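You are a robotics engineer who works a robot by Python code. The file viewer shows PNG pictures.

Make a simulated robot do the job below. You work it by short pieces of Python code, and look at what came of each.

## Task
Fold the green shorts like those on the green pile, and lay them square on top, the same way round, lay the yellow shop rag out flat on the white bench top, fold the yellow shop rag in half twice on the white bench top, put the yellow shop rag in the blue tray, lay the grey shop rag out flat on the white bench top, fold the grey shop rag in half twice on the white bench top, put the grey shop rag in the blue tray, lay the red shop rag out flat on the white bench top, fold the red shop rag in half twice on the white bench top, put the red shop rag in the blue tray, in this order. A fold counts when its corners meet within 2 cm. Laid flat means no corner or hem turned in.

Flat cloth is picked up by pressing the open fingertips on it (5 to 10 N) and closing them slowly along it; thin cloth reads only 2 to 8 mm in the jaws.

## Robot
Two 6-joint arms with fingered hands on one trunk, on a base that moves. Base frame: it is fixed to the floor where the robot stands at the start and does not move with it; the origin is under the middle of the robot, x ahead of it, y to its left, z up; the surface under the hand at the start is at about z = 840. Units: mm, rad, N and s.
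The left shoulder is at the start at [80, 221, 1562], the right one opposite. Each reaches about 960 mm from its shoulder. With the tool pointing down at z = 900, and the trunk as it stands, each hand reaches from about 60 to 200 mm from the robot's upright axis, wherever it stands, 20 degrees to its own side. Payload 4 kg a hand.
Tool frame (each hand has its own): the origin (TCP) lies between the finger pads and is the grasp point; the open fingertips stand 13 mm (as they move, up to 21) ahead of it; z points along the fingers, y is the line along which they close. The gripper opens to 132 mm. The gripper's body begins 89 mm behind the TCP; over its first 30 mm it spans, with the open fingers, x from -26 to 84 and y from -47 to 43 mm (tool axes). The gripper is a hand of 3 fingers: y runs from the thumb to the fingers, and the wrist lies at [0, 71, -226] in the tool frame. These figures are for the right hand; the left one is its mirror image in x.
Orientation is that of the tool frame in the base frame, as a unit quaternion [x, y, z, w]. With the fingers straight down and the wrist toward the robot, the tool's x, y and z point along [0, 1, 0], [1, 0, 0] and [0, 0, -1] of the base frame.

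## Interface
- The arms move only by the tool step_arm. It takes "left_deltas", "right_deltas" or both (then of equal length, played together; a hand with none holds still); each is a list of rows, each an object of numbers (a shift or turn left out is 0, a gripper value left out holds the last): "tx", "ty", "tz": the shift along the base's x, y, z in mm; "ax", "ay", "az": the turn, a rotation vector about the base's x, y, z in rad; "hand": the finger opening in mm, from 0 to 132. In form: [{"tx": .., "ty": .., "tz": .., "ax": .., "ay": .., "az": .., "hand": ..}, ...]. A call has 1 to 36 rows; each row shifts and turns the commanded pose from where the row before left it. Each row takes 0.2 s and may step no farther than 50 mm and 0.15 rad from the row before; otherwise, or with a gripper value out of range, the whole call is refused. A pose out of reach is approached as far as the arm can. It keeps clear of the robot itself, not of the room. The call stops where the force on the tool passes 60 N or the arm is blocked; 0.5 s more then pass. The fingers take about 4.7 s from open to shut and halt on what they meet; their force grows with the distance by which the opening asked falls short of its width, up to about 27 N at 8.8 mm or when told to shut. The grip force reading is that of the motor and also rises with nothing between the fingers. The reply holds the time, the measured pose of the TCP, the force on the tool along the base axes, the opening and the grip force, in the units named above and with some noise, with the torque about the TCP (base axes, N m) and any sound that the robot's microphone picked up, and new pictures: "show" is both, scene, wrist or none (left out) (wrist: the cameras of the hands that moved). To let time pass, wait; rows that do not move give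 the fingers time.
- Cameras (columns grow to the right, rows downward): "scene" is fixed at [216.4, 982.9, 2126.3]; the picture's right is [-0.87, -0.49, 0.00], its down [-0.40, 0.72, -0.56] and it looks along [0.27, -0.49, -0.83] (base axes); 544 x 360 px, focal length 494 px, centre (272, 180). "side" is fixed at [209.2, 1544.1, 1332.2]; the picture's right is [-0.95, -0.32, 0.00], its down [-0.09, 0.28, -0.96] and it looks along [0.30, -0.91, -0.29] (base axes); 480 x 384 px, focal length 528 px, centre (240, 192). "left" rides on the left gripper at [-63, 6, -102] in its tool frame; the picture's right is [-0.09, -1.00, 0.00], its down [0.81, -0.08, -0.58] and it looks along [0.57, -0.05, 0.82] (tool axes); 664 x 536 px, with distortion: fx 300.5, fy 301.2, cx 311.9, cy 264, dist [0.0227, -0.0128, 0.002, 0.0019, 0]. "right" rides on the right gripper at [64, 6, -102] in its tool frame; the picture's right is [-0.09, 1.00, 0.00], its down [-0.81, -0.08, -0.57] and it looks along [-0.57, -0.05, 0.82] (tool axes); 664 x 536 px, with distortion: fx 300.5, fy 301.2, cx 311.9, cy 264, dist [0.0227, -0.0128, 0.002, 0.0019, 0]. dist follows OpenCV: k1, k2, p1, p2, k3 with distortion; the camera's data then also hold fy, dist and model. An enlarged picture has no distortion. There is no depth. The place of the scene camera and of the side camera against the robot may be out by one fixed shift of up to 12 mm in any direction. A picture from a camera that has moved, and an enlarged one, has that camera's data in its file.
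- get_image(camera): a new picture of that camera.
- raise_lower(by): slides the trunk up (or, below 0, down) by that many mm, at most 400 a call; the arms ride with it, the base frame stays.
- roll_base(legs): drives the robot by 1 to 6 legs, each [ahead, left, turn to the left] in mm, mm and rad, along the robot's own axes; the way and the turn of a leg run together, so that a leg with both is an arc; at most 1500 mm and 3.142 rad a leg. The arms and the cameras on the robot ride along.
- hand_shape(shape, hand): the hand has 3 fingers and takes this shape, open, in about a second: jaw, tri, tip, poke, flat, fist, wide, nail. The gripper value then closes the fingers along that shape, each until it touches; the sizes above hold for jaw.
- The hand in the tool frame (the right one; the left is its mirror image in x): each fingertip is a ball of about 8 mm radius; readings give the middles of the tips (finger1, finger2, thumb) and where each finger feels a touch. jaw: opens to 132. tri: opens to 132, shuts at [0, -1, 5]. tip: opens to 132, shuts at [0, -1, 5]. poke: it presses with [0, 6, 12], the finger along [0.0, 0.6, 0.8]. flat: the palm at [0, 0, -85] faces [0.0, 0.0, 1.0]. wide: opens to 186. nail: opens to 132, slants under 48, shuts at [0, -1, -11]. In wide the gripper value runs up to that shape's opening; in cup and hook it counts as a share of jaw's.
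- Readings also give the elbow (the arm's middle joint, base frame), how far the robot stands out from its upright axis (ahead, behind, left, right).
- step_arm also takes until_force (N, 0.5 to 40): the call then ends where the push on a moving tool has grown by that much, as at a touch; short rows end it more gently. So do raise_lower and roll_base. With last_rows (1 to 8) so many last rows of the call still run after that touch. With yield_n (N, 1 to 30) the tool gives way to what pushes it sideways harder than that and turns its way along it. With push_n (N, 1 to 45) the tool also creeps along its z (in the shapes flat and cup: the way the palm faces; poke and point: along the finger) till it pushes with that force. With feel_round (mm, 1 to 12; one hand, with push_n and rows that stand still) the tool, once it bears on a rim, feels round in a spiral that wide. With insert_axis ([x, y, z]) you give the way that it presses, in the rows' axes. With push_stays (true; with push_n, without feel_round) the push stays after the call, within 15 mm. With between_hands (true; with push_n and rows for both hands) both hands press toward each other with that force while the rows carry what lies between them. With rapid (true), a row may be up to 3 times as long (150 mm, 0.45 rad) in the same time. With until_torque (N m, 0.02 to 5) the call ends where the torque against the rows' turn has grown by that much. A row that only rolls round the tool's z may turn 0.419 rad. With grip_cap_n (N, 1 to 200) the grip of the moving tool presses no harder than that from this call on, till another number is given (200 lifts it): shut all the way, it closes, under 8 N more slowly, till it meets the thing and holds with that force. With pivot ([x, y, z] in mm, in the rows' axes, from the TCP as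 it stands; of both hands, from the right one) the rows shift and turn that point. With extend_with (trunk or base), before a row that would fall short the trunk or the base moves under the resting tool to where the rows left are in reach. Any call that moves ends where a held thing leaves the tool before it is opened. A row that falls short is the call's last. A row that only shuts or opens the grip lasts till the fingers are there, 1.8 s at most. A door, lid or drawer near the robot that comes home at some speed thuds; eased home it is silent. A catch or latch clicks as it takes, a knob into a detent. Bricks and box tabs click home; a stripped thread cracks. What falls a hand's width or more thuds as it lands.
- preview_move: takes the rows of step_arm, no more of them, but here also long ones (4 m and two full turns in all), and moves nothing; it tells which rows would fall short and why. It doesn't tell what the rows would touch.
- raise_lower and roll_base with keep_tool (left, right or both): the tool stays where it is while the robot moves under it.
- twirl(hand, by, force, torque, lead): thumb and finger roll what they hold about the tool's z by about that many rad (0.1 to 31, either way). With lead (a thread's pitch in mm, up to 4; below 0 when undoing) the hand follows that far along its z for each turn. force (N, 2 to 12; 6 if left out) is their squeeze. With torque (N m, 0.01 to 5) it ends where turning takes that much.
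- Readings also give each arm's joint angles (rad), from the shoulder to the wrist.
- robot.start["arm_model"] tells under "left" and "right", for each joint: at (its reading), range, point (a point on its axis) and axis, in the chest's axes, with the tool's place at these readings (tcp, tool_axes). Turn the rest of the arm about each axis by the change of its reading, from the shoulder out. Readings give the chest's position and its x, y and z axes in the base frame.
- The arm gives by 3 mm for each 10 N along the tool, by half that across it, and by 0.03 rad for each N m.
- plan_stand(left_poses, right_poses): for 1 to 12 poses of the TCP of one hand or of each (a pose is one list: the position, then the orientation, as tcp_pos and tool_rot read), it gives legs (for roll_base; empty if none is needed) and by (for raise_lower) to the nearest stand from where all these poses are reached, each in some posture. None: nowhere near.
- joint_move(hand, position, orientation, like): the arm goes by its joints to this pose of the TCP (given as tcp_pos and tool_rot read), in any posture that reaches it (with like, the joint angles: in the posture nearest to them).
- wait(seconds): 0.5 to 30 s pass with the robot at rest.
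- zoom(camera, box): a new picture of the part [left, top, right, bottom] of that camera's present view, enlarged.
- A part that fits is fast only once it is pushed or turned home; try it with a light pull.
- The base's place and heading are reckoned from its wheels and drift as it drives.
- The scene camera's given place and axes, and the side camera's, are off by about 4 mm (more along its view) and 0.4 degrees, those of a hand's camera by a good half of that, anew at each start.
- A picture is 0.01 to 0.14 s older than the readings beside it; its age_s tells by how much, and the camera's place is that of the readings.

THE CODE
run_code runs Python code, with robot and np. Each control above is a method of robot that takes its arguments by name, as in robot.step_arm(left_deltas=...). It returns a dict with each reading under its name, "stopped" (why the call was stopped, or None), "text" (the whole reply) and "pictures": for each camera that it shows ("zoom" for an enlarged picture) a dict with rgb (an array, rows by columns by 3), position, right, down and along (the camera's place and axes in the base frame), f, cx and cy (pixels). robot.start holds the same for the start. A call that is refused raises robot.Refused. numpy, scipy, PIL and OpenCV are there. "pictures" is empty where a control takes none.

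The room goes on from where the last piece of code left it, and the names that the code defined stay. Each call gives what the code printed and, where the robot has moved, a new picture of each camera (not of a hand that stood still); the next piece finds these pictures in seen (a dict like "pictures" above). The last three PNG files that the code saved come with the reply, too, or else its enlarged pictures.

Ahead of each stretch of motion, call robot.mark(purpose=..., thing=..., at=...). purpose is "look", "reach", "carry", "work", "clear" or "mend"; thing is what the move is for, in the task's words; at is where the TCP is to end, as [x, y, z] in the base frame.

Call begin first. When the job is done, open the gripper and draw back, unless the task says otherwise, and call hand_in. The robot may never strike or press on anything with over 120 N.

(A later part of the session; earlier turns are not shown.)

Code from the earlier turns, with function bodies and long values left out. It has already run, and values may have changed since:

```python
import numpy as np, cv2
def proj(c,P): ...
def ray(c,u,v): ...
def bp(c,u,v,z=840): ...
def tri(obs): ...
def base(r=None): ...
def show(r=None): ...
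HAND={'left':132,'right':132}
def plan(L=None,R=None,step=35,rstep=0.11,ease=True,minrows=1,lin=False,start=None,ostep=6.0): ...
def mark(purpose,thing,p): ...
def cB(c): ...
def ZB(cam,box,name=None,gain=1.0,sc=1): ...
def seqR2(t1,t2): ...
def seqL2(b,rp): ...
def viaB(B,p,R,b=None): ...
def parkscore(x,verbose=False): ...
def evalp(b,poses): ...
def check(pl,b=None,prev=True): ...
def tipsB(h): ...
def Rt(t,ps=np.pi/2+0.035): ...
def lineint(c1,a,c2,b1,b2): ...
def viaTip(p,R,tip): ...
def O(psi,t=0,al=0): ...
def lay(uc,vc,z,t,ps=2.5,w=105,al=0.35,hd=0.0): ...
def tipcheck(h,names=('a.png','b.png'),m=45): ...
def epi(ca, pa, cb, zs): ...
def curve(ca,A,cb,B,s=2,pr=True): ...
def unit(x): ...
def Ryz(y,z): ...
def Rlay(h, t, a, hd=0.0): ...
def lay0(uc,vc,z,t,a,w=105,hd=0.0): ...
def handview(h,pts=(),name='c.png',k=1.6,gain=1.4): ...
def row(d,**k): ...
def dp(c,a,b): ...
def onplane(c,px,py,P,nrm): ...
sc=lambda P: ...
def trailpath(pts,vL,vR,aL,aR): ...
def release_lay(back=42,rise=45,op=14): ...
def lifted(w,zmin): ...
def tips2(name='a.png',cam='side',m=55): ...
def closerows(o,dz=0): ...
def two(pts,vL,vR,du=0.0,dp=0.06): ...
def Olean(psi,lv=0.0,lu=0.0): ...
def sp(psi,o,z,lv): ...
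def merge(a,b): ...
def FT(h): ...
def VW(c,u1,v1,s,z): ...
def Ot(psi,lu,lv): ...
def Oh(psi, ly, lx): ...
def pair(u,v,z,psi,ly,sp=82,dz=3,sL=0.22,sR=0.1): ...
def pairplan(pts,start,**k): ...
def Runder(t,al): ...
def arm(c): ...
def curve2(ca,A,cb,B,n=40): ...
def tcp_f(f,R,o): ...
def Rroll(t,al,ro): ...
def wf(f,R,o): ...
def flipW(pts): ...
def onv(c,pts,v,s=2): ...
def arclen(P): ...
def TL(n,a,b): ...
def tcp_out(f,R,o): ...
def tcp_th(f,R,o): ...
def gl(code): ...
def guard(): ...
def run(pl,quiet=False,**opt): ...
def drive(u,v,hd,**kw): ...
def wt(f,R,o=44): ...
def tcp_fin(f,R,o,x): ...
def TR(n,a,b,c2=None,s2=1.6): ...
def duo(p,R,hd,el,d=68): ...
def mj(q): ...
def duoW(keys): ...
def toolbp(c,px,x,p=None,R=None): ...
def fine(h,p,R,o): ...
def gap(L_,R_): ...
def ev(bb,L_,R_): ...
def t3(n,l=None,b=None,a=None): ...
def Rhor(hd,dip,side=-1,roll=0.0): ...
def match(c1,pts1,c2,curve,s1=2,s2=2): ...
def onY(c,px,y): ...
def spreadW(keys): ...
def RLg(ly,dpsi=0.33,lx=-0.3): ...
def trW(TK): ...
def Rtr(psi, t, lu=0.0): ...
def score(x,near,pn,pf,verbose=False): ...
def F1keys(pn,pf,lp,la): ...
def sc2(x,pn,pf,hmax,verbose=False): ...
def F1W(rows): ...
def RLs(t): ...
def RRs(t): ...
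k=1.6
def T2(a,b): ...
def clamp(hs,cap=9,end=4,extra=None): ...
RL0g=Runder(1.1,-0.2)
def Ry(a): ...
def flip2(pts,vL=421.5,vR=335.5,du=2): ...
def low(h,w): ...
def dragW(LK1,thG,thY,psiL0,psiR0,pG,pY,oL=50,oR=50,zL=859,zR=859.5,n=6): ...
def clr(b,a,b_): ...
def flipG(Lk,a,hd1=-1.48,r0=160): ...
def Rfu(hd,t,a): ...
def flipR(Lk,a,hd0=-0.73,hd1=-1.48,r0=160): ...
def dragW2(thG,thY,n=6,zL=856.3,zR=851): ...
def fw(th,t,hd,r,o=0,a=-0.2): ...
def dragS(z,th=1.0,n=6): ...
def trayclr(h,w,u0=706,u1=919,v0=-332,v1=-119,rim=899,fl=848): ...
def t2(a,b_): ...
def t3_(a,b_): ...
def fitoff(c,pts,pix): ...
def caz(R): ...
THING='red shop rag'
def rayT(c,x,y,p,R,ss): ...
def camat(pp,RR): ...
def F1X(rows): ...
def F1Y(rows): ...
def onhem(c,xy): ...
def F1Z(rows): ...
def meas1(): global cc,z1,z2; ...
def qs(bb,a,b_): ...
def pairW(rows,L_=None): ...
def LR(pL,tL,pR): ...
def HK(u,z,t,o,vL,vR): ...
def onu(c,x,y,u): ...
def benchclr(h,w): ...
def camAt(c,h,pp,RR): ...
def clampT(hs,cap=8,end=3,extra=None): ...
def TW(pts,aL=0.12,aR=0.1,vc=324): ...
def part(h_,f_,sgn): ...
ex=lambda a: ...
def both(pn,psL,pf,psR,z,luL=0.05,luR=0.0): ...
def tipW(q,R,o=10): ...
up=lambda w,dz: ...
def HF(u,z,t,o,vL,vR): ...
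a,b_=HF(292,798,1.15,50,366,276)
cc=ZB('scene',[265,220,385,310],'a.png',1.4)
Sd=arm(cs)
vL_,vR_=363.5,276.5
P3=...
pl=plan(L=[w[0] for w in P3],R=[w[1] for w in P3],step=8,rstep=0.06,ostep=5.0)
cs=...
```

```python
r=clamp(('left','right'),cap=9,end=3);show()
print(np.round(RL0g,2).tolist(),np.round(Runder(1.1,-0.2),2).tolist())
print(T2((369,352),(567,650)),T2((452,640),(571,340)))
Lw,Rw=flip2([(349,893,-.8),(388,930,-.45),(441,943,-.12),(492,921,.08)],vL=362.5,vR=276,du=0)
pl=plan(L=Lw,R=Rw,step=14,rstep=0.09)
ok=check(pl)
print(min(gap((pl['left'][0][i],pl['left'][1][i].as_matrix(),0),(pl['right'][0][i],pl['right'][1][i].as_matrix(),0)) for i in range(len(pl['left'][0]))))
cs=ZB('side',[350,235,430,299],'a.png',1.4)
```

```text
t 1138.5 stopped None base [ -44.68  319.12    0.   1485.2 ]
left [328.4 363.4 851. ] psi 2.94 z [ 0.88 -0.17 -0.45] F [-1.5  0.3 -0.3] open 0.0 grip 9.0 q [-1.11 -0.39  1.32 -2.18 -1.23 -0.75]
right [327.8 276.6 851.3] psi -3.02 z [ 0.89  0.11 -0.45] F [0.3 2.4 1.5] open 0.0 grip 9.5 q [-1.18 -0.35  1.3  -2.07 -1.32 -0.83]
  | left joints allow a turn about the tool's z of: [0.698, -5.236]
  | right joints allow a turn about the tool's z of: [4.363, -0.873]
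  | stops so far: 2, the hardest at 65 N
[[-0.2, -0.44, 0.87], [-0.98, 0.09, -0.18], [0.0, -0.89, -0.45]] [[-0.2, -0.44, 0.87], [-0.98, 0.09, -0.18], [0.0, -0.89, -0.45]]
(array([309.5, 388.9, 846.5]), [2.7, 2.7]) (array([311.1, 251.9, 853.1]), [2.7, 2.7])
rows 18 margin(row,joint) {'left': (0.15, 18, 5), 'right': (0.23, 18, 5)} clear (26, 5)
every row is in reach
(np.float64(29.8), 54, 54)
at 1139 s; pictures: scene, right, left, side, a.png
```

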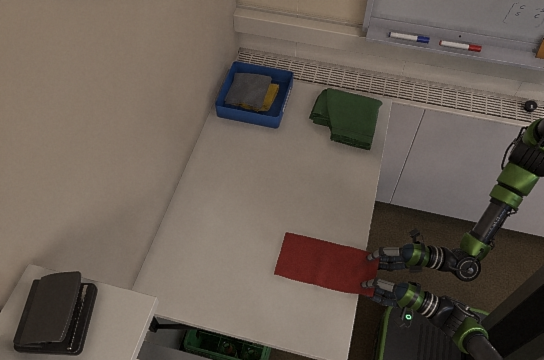

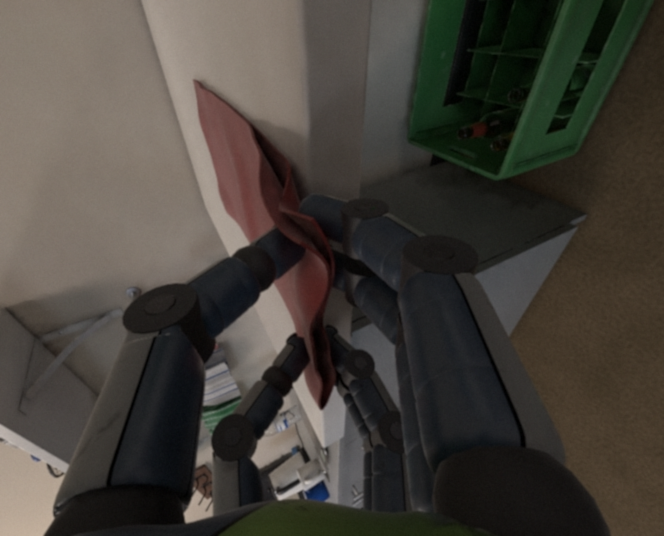

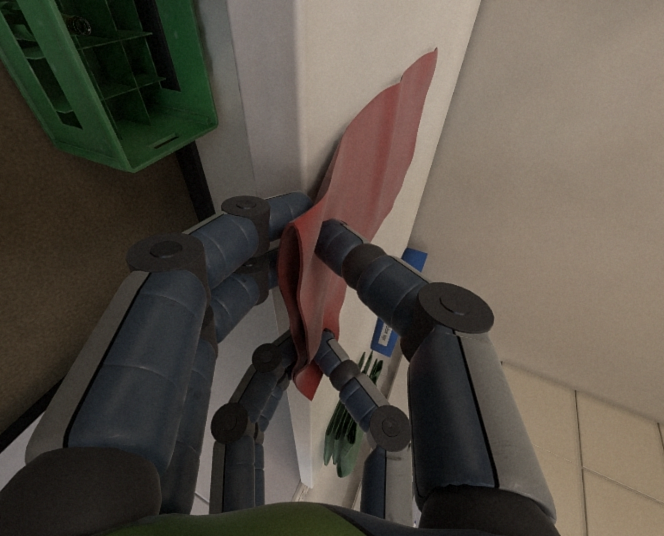

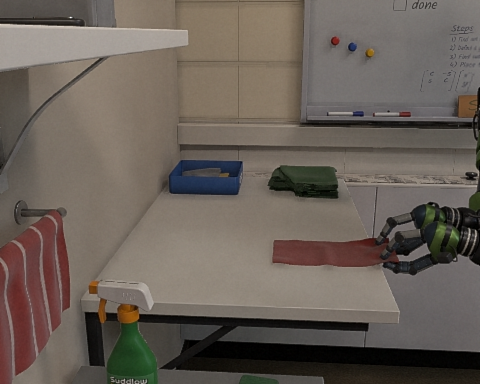

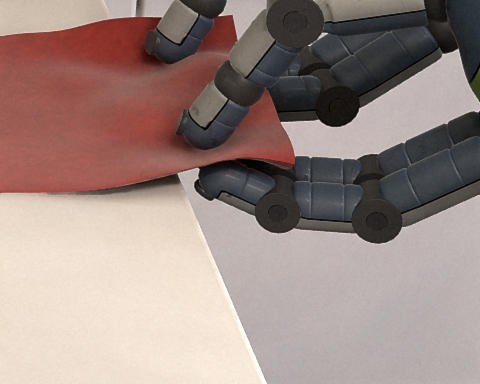

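```python
L4,R4=flip2([(522,893,.12),(549,875,.12),(570,874,.12),(606,882,.12)],vL=362,vR=275.5,du=0)
print([ev(base(),a,b_) for a,b_ in zip(L4,R4)])
mark('work',THING,(549,362,875))
run(pl)
z1=ZB('side',[262,222,362,282],'a.png',1.4)
cc=ZB('scene',[265,220,385,310],'b.png',1.4)
cr=handview('right',name='c.png',gain=1.6)
```

```text
['L0.12/5 R0.21/5', 'L0.10/5 R0.20/5', 'L0.08/5 R0.18/5', 'L0.06/5 R0.16/5']
t 1143.0 stopped None base [ -42.02  319.06    0.   1485.2 ]
left [491.8 363.1 920.8] psi 3.05 z [-0.09 -0.18 -0.98] F [-0.2 -1.  -0.7] open 0.0 grip 9.2 q [-0.31  0.12  1.65  0.01 -1.12 -2.85]
right [492.2 276.1 920.4] psi -3.1 z [-0.09  0.09 -0.99] F [ 0.   1.2 -0.2] open 0.0 grip 9.3 q [-0.36  0.14  1.64 -0.12 -1.16 -2.77]
  | left joints allow a turn about the tool's z of: [0.0, -1.745]
  | right joints allow a turn about the tool's z of: [1.571, -0.175]
  | stops so far: 2, the hardest at 65 N
at 1144 s; pictures: scene, right, left, side, a.png, b.png, c.png
```

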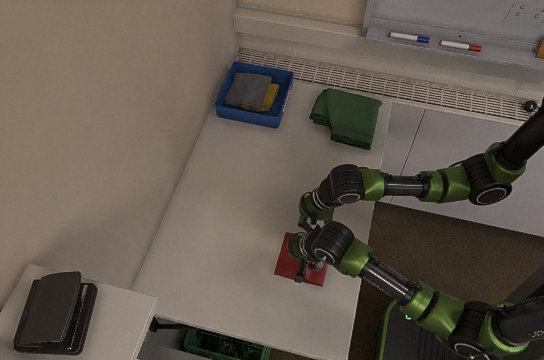

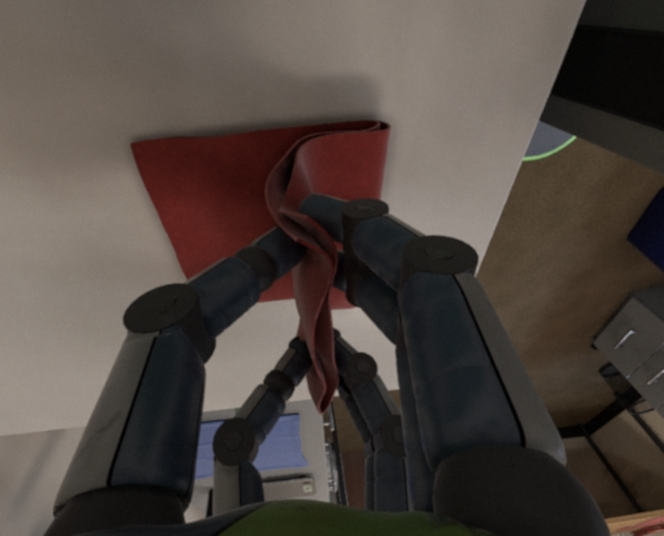

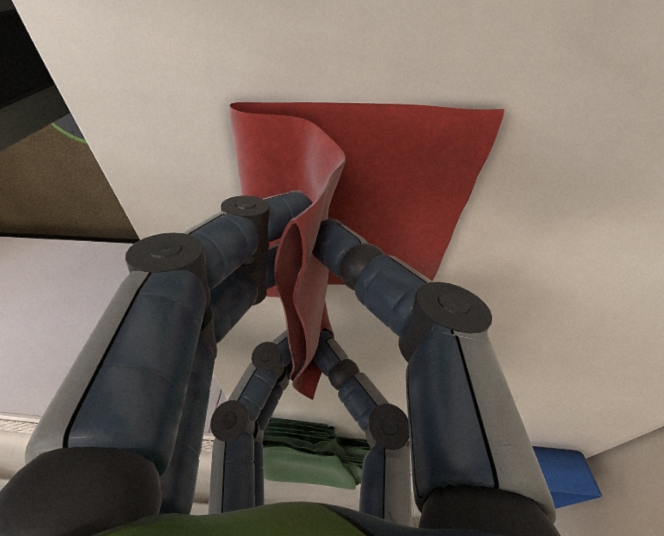

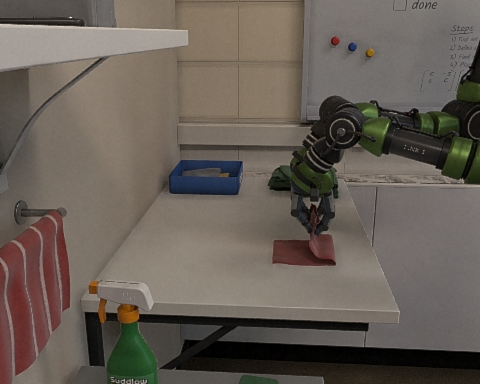

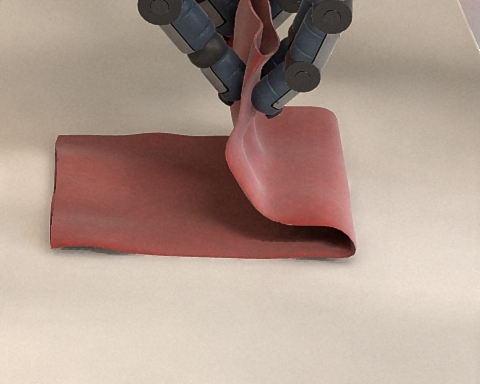

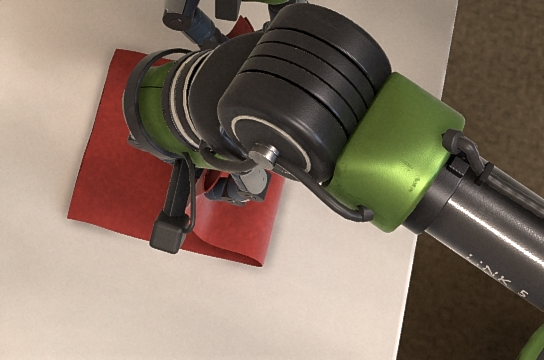

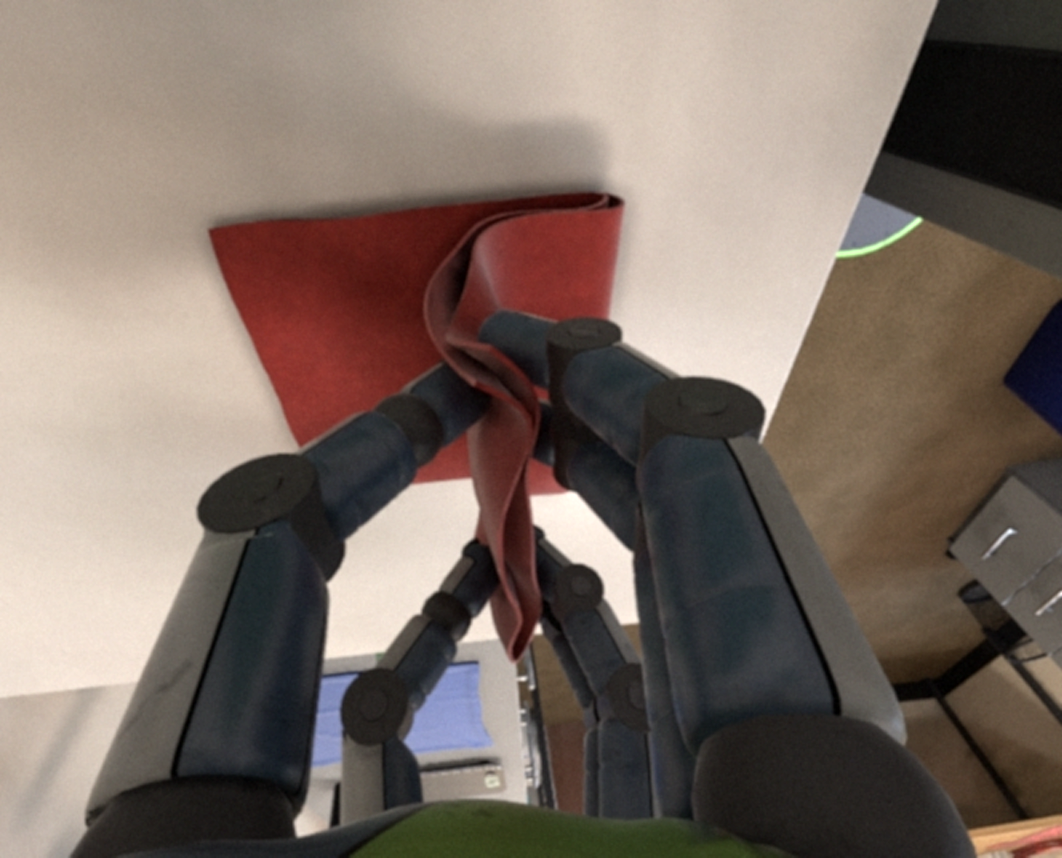

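```python
cl=cB(seen['left'])
FH=bp(cr,210/k,230/k,845);FF=bp(cl,503,110,847);print('far hem',FH,'far fold',FF,'fold',bp(cr,622/k,203/k,849),bp(cl,231,105,849))
Sd=arm(z1)
edge=[(51,247),(100,249),(160,255),(250,258),(335,258),(352,253),(355,243),(345,231),(320,226),(280,222),(255,208),(238,185),(227,160),(230,140),(240,110),(247,80),(258,55)]
E=onv(Sd,edge,385,s=1);print(np.round(E).tolist());print(np.round(np.r_[0,np.cumsum(np.linalg.norm(np.diff(E,axis=0),axis=1))]))
print(proj(Sd,tipsB('left')),tipsB('left'),tipsB('right'))
print('held corners',T2((292*k,222*k),(516,660)),T2((313*k,399*k),(476,388)))
```

```text
far hem [581.6 253.7 845. ] far fold [576.9 392.3 847. ] fold [444.2 254.2 849. ] [444.2 391.9 849. ]
[[587.0, 385.0, 845.0], [564.0, 385.0, 845.0], [537.0, 385.0, 843.0], [496.0, 385.0, 843.0], [458.0, 385.0, 844.0], [450.0, 385.0, 847.0], [449.0, 385.0, 852.0], [454.0, 385.0, 857.0], [466.0, 385.0, 859.0], [484.0, 385.0, 861.0], [495.0, 385.0, 867.0], [503.0, 385.0, 878.0], [509.0, 385.0, 890.0], [508.0, 385.0, 900.0], [504.0, 385.0, 915.0], [501.0, 385.0, 929.0], [497.0, 385.0, 941.0]]
[  0.  22.  50.  91. 129. 137. 142. 149. 161. 179. 192. 206. 219. 229.
 244. 259. 271.]
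[[280.30374163 104.49542683]
 [283.38399565  77.62423396]
 [244.64256637  87.83324207]] [[485.21499833 375.07779177 913.72284296]
 [482.15367514 350.59922729 917.41718746]
 [500.39541151 360.9368483  915.83205457]] [[485.4445633  263.97634379 914.10555466]
 [484.89942503 288.08334353 916.20207268]
 [498.61062358 277.3053443  915.62956331]]
held corners (array([490.2, 387.9, 936.3]), [3.3, 3.3]) (array([496.1, 258.8, 939.8]), [2.3, 2.3])
at 1144 s; pictures: none, as the robot has not moved
```

```python
show()
print(HAND)
```

```text
t 1143.0 stopped None base [ -42.02  319.06    0.   1485.2 ]
left [491.8 363.1 920.8] psi 3.05 z [-0.09 -0.18 -0.98] F [-0.2 -1.  -0.7] open 0.0 grip 9.2 q [-0.31  0.12  1.65  0.01 -1.12 -2.85]
right [492.2 276.1 920.4] psi -3.1 z [-0.09  0.09 -0.99] F [ 0.   1.2 -0.2] open 0.0 grip 9.3 q [-0.36  0.14  1.64 -0.12 -1.16 -2.77]
  | left joints allow a turn about the tool's z of: [0.0, -1.745]
  | right joints allow a turn about the tool's z of: [1.571, -0.175]
  | stops so far: 2, the hardest at 65 N
{'left': 0.0, 'right': 0.0}
at 1144 s; pictures: none, as the robot has not moved
```

```python
cl=handview('left',name='a.png');cr=handview('right',name='b.png')
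cs=ZB('side',[150,130,330,274],'c.png')
print(tipsB('left'),tipsB('right'))
```

```text
[[485.21499833 375.07779177 913.72284296]
 [482.15367514 350.59922729 917.41718746]
 [500.39541151 360.9368483  915.83205457]] [[485.4445633  263.97634379 914.10555466]
 [484.89942503 288.08334353 916.20207268]
 [498.61062358 277.3053443  915.62956331]]
at 1147 s; pictures: a.png, b.png, c.png
```

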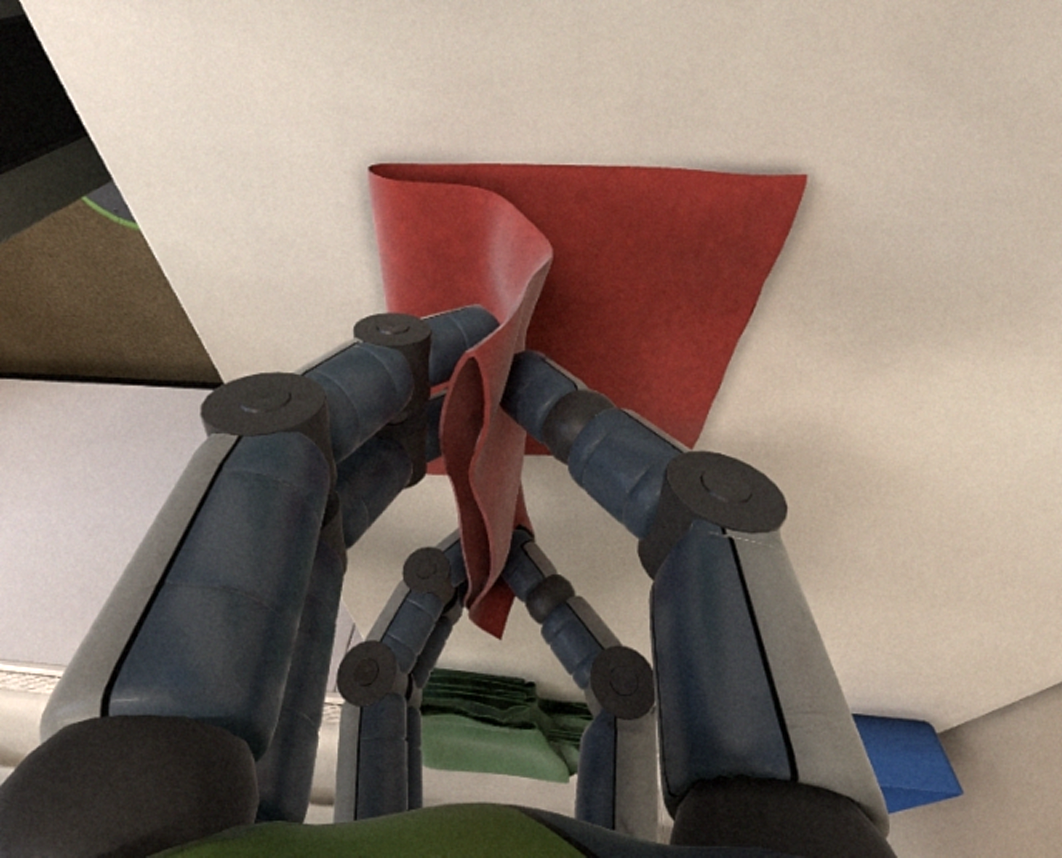

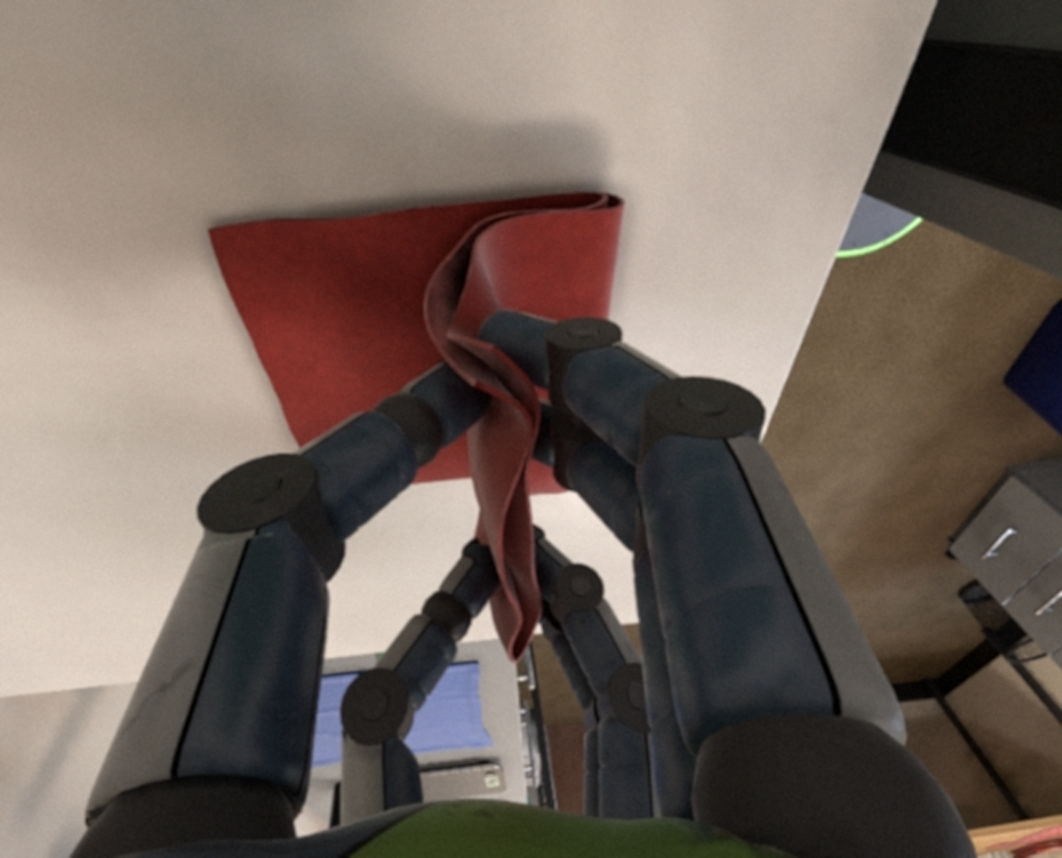

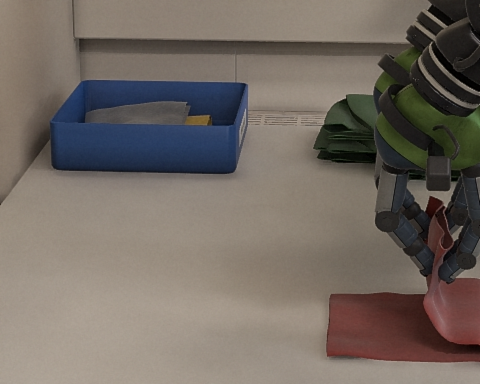

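```python
Lw,Rw=flip2([(519,896,.12),(541,877,.12)],vL=362.5,vR=276,du=2)
print(qs(base(),Lw,Rw)); print(gap(Lw,Rw))
pl=plan(L=Lw,R=Rw,step=14);print(check(pl))
mark('work',THING,Lw[-1][0])
r=run(pl)
cl=handview('left',name='a.png');cr=handview('right',name='b.png')
cs=ZB('side',[240,200,420,344],'c.png')
```

```text
Traceback (most recent call last):
  File "code570", line 2, in <module>
    print(qs(base(),Lw,Rw)); print(gap(Lw,Rw))
          ~~^^^^^^^^^^^^^^
  File "code521", line 9, in qs
    o,c_=evalp(np.array(bb,float),{'left':(a[0],a[1]),'right':(b_[0],b_[1])})
         ~~~~~^^^^^^^^^^^^^^^^^^^^^^^^^^^^^^^^^^^^^^^^^^^^^^^^^^^^^^^^^^^^^^^
  File "code41", line 5, in evalp
    pl=Rc.T@(np.array(p,float)-c);Rl=Rc.T@R
             ~~~~~~~~^^^^^^^^^
ValueError: setting an array element with a sequence. The requested array has an inhomogeneous shape after 1 dimensions. The detected shape was (3,) + inhomogeneous part.
at 1147 s; pictures: none, as the robot has not moved
```

```python
Lw,Rw=flip2([(519,896,.12),(541,877,.12)],vL=362.5,vR=276,du=2)
pl=plan(L=Lw,R=Rw,step=14);print(check(pl))
```

```text
rows 7 margin(row,joint) {'left': (0.1, 7, 5), 'right': (0.2, 5, 5)} clear (26, 4)
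every row is in reach
True
at 1150 s; pictures: scene, side
```

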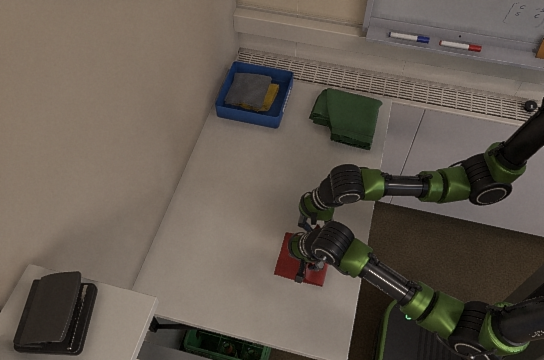

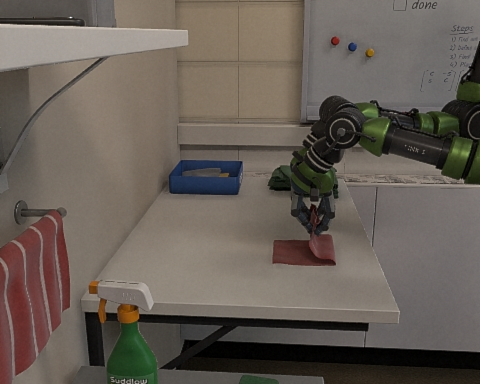

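```python
mark('work',THING,Lw[-1][0])
r=run(pl)
cl=handview('left',name='a.png');cr=handview('right',name='b.png')
cs=ZB('side',[255,205,355,285],'c.png')
```

```text
t 1151.9 stopped None base [ -41.61  319.05    0.   1485.2 ]
left [541.3 362.3 877. ] psi 3.05 z [-0.13 -0.18 -0.98] F [ 0.7 -0.5  0. ] open 0.0 grip 9.6 q [-0.28  0.27  1.33  0.05 -0.99 -2.9 ]
right [542.6 276.5 877. ] psi -3.1 z [-0.12  0.09 -0.99] F [-0.3  0.2  0.1] open 0.0 grip 9.1 q [-0.32  0.3   1.31 -0.09 -1.02 -2.8 ]
  | left joints allow a turn about the tool's z of: [0.0, -2.269]
  | right joints allow a turn about the tool's z of: [2.094, 0.0]
  | stops so far: 2, the hardest at 65 N
at 1153 s; pictures: scene, right, left, side, a.png, b.png, c.png
```

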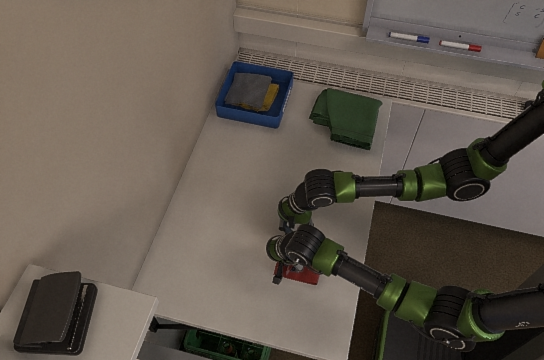

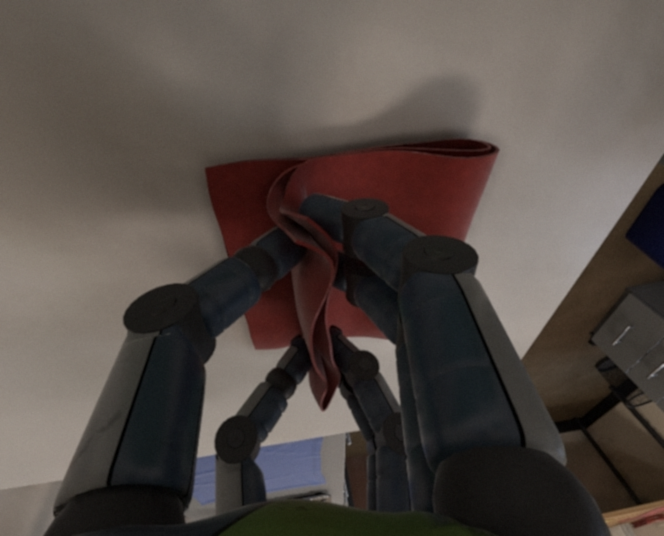

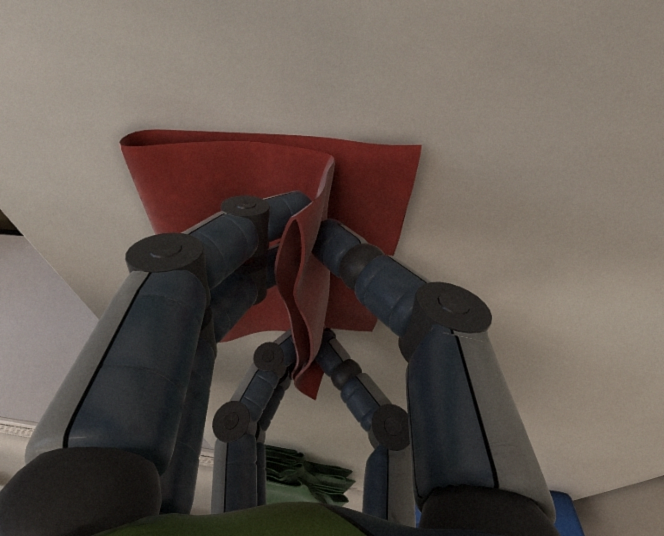

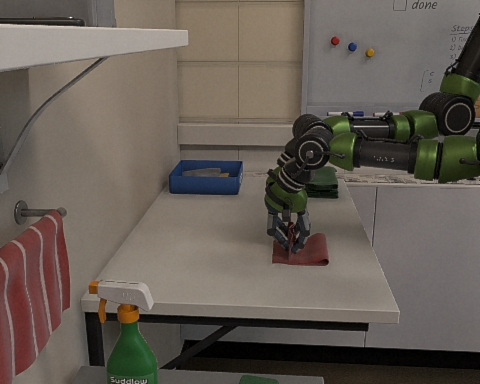

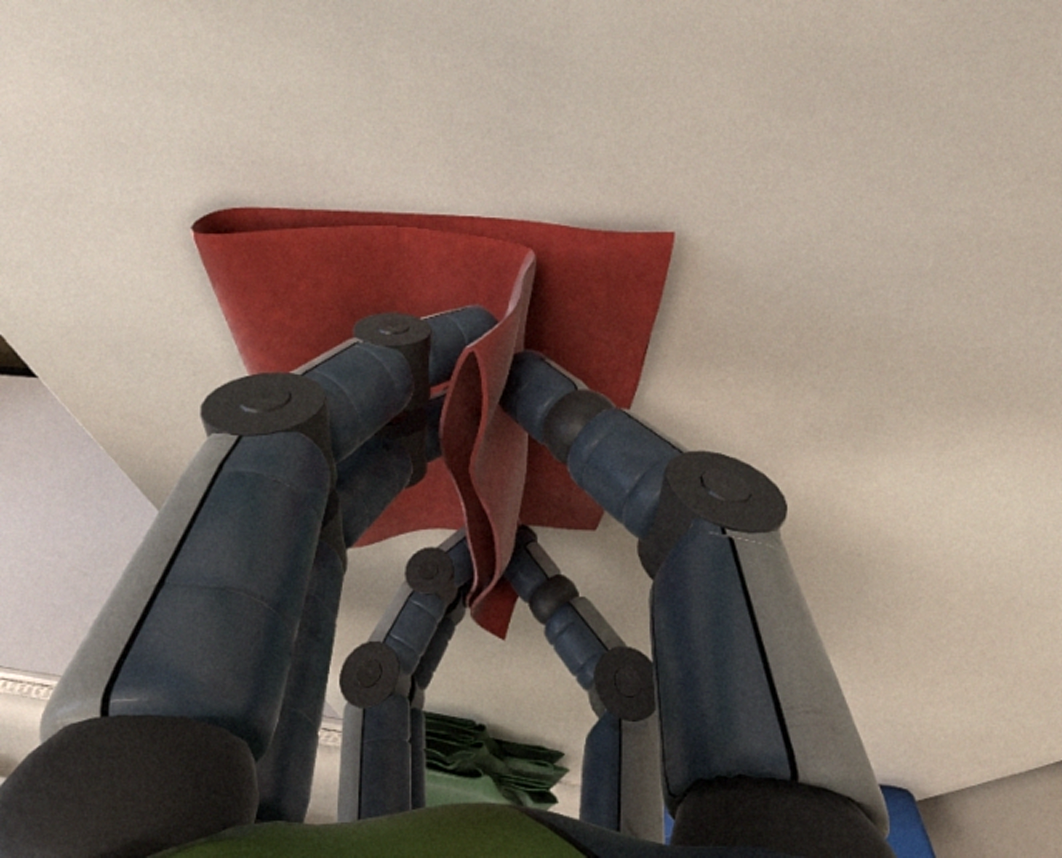

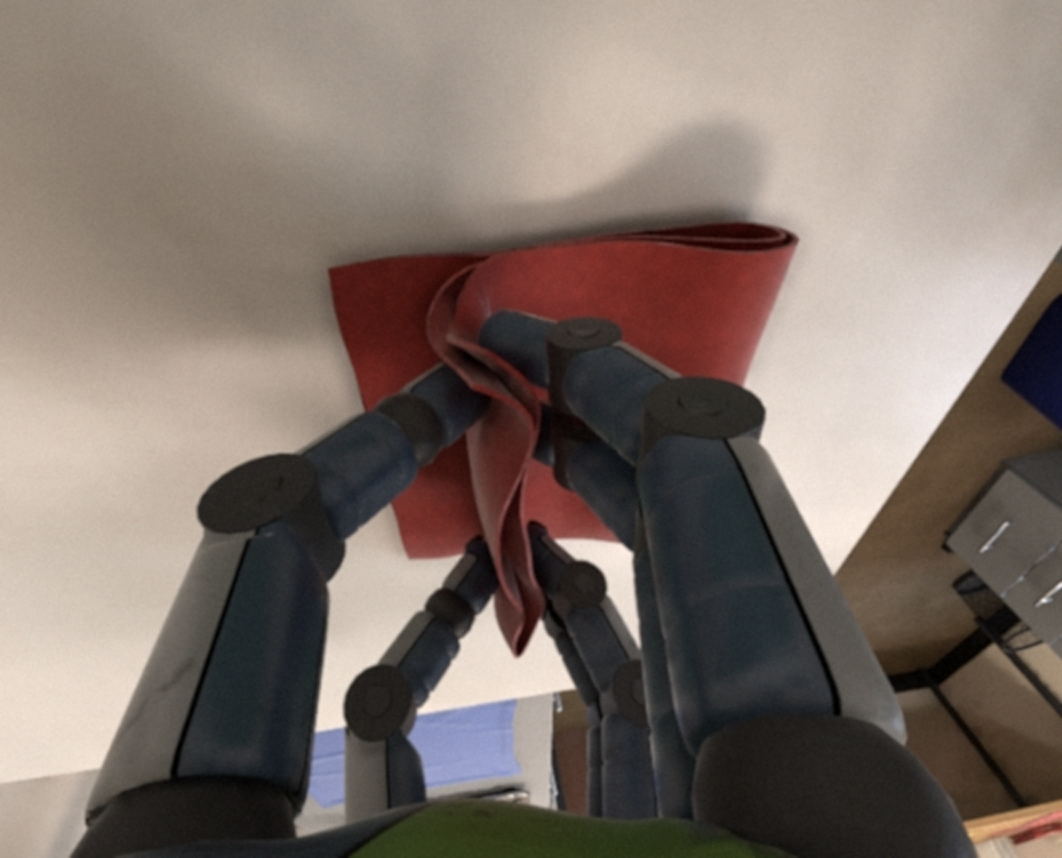

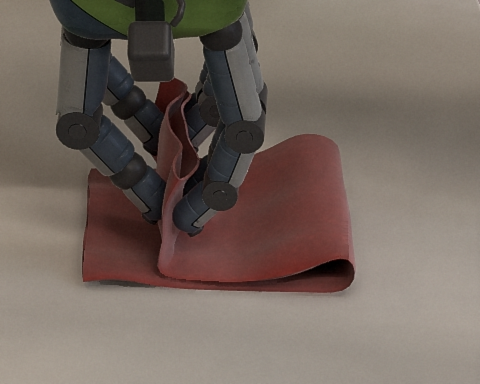

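```python
def bpz(c,x,y,z,s=k):
    d=ray(c,x/s,y/s);return np.round(c['position']+d*(z-c['position'][2])/d[2],1)
print('L far fold corner',bpz(cl,674,233,843),'L far hem',bpz(cl,597,529,843))
print('R far hem',bpz(cr,330,268,843),'R far fold',bpz(cr,409,558,843))
print('apex L',onv(cl,[(192,228),(235,208)],391,s=k),'apex R',onv(cr,[(798,240),(750,222)],254,s=k))
print('bend L',onv(cl,[(533,253),(470,350),(400,226)],390,s=k))
print('bend R',onv(cr,[(490,258),(430,310),(445,335),(600,238)],256,s=k))
print('side',onv(cs,[(354,272),(83,278),(160,272),(162,180),(186,178),(250,281)],390,s=1))
for px in [(162,180),(176,177),(186,178)]:
    print(px,tri([(cl,470/k,350/k),(cs,px[0],px[1])]))
print('corner hem',T2((500,638),(445,337)),T2((500,638),(470,385)),'fold corner',T2((470,350),(518,656)))
```

```text
L far fold corner [580.  391.5 843. ] L far hem [580.2 257.4 843. ]
R far hem [583.3 253.3 843. ] R far fold [584.5 386.2 843. ]
apex L [[458.88978825 391.         854.10632213]
 [463.27827303 391.         840.76134752]] apex R [[458.87089289 254.         853.78265628]
 [463.29493337 254.         837.58790052]]
bend L [[546.15700699 390.         854.6842885 ]
 [537.73408344 390.         894.24330286]
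 [510.37574925 390.         843.93511194]]
bend R [[540.05190677 256.         840.01161454]
 [557.49605244 256.         867.79192991]
 [554.49814892 256.         880.1829273 ]
 [506.38142217 256.         833.11677376]]
side [[469.75969282 390.         857.5809166 ]
 [591.15360425 390.         850.30926589]
 [556.5065374  390.         854.50199334]
 [556.97024187 390.         899.26243855]
 [546.33864256 390.         900.56944373]
 [515.95920939 390.         851.51719073]]
(162, 180) (array([549.1, 401.9, 906.6]), [8.6, 8.6])
(176, 177) (array([546. , 401.2, 907. ]), [5.5, 5.5])
(186, 178) (array([543.5, 399.3, 905.3]), [3.4, 3.4])
corner hem (array([548.6, 249.8, 892.4]), [5.7, 5.7]) (array([547. , 259. , 895.7]), [3.6, 3.6]) fold corner (array([540.3, 388.4, 891.8]), [3.0, 3.0])
at 1153 s; pictures: none, as the robot has not moved
```

```python
Lw,Rw=flip2([(527,912,.11),(505,940,.08),(478,941,.03)],vL=363,vR=276,du=2)
pl=plan(L=Lw,R=Rw,step=18);ok=check(pl)
if ok:
    mark('mend',THING,Lw[-1][0])
    r=run(pl)
    cl=handview('left',name='a.png');cr=handview('right',name='b.png')
    cs=ZB('side',[255,195,365,283],'c.png')
```

```text
rows 8 margin(row,joint) {'left': (0.1, 0, 5), 'right': (0.2, 2, 5)} clear (26, 0)
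every row is in reach
t 1158.6 stopped None base [ -42.43  319.06    0.   1485.2 ]
left [477.6 362.9 941.1] psi 3.05 z [-0.04 -0.17 -0.98] F [ 0.8 -1.1 -0.6] open 0.0 grip 8.9 q [-0.33  0.06  1.77 -0.02 -1.14 -2.83]
right [480.7 276.1 941.2] psi -3.1 z [-0.03  0.09 -1.  ] F [-0.1  1.5  0. ] open 0.0 grip 8.9 q [-0.39  0.09  1.75 -0.16 -1.18 -2.76]
  | left joints allow a turn about the tool's z of: [0.0, -1.571]
  | right joints allow a turn about the tool's z of: [1.571, -0.175]
  | stops so far: 2, the hardest at 65 N
at 1160 s; pictures: scene, right, left, side, a.png, b.png, c.png
```

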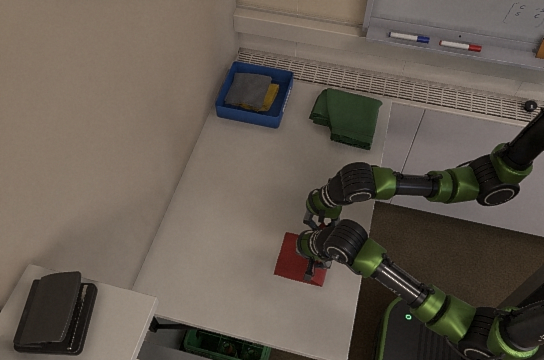

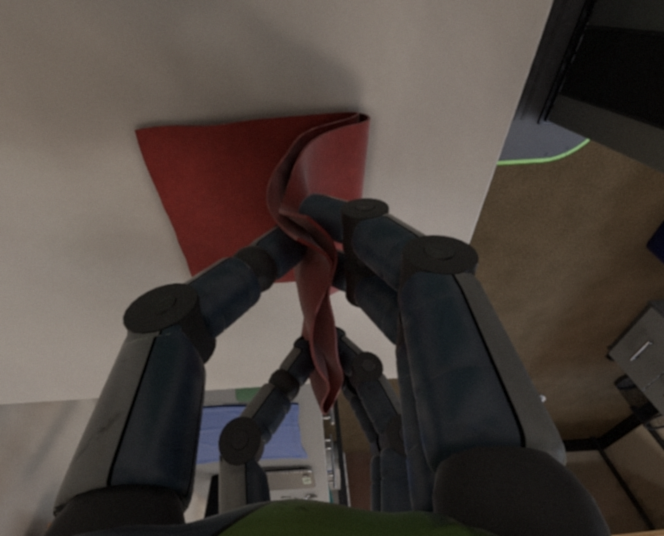

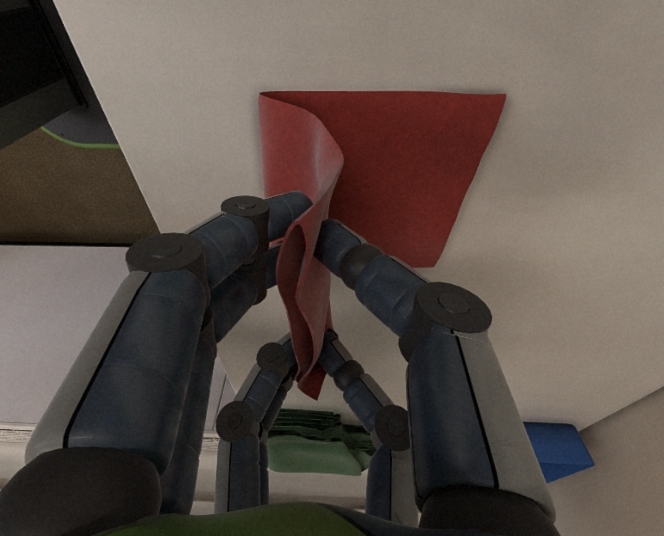

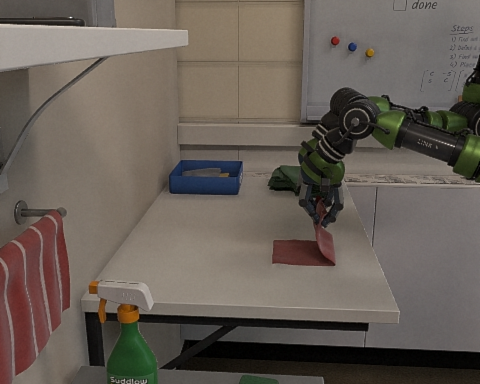

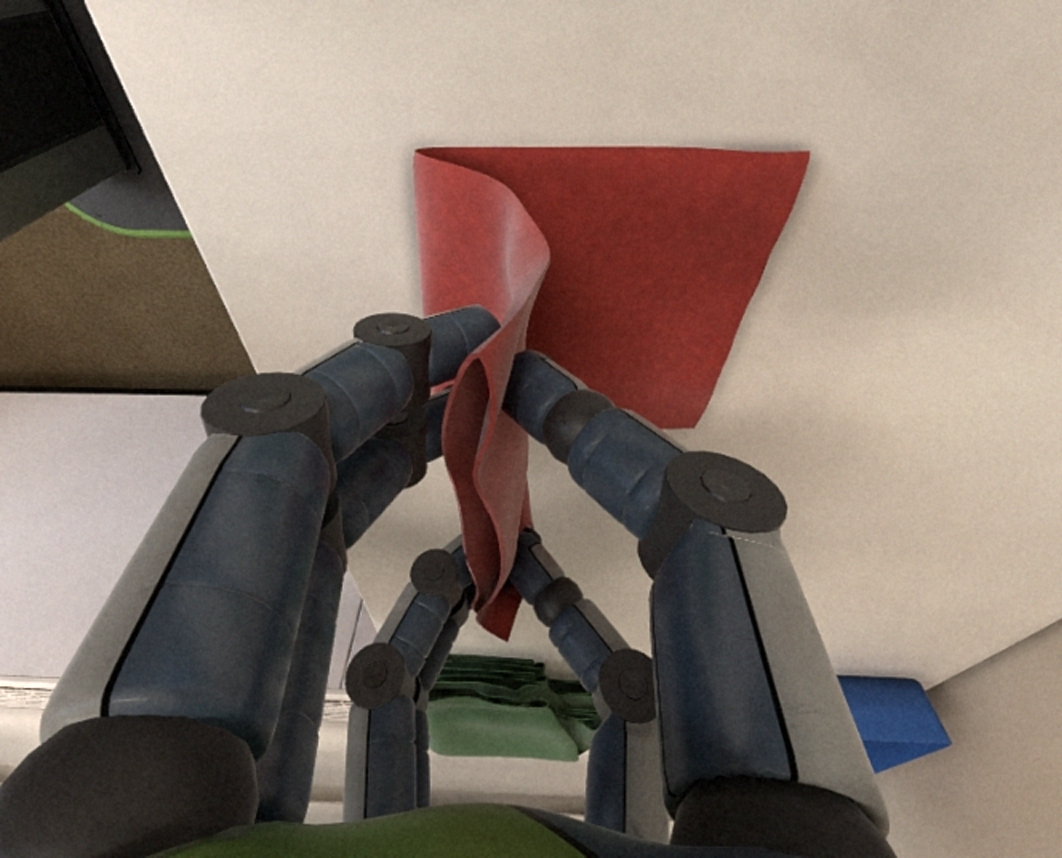

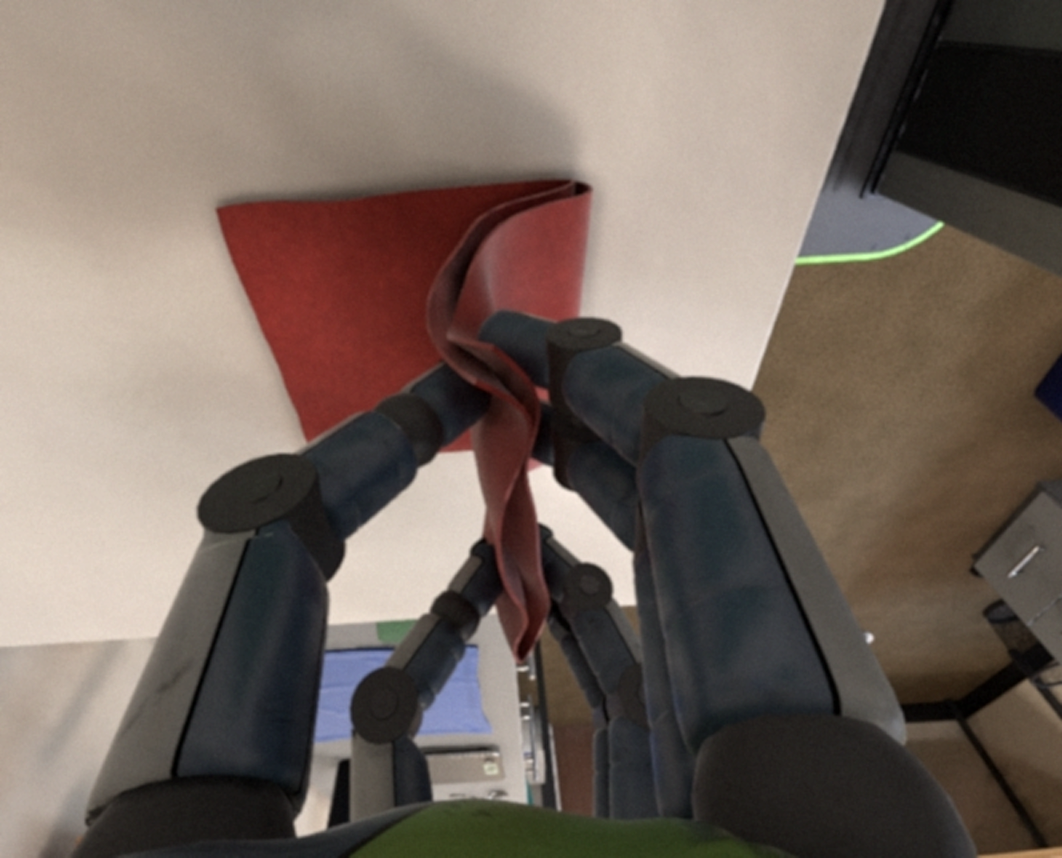

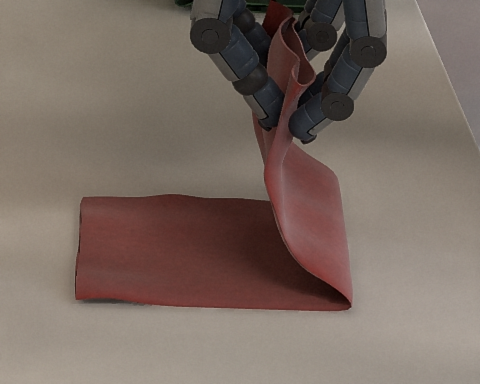

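```python
Lw,Rw=flip2([(490,919,.07),(508,896,.10),(526,877,.12)],vL=363,vR=275.5,du=2)
pl=plan(L=Lw,R=Rw,step=12);ok=check(pl)
if ok:
    mark('work',THING,Lw[-1][0])
    r=run(pl)
    cl=handview('left',name='a.png');cr=handview('right',name='b.png')
    cs=ZB('side',[255,205,355,285],'c.png')
```

```text
rows 9 margin(row,joint) {'left': (0.11, 9, 5), 'right': (0.21, 9, 5)} clear (26, 0)
every row is in reach
t 1164.7 stopped None base [ -41.39  319.1     0.   1485.2 ]
left [525.8 362.6 877. ] psi 3.05 z [-0.12 -0.18 -0.98] F [ 1.2 -2.1 -0.2] open 0.0 grip 9.4 q [-0.28  0.22  1.39  0.04 -1.   -2.88]
right [528.3 275.6 877.4] psi -3.1 z [-0.12  0.08 -0.99] F [-0.5  1.3 -0.3] open 0.0 grip 8.7 q [-0.33  0.25  1.37 -0.1  -1.04 -2.79]
  | left joints allow a turn about the tool's z of: [0.0, -3.491]
  | right joints allow a turn about the tool's z of: [2.443, -0.175]
  | stops so far: 2, the hardest at 65 N
at 1166 s; pictures: scene, right, left, side, a.png, b.png, c.png
```

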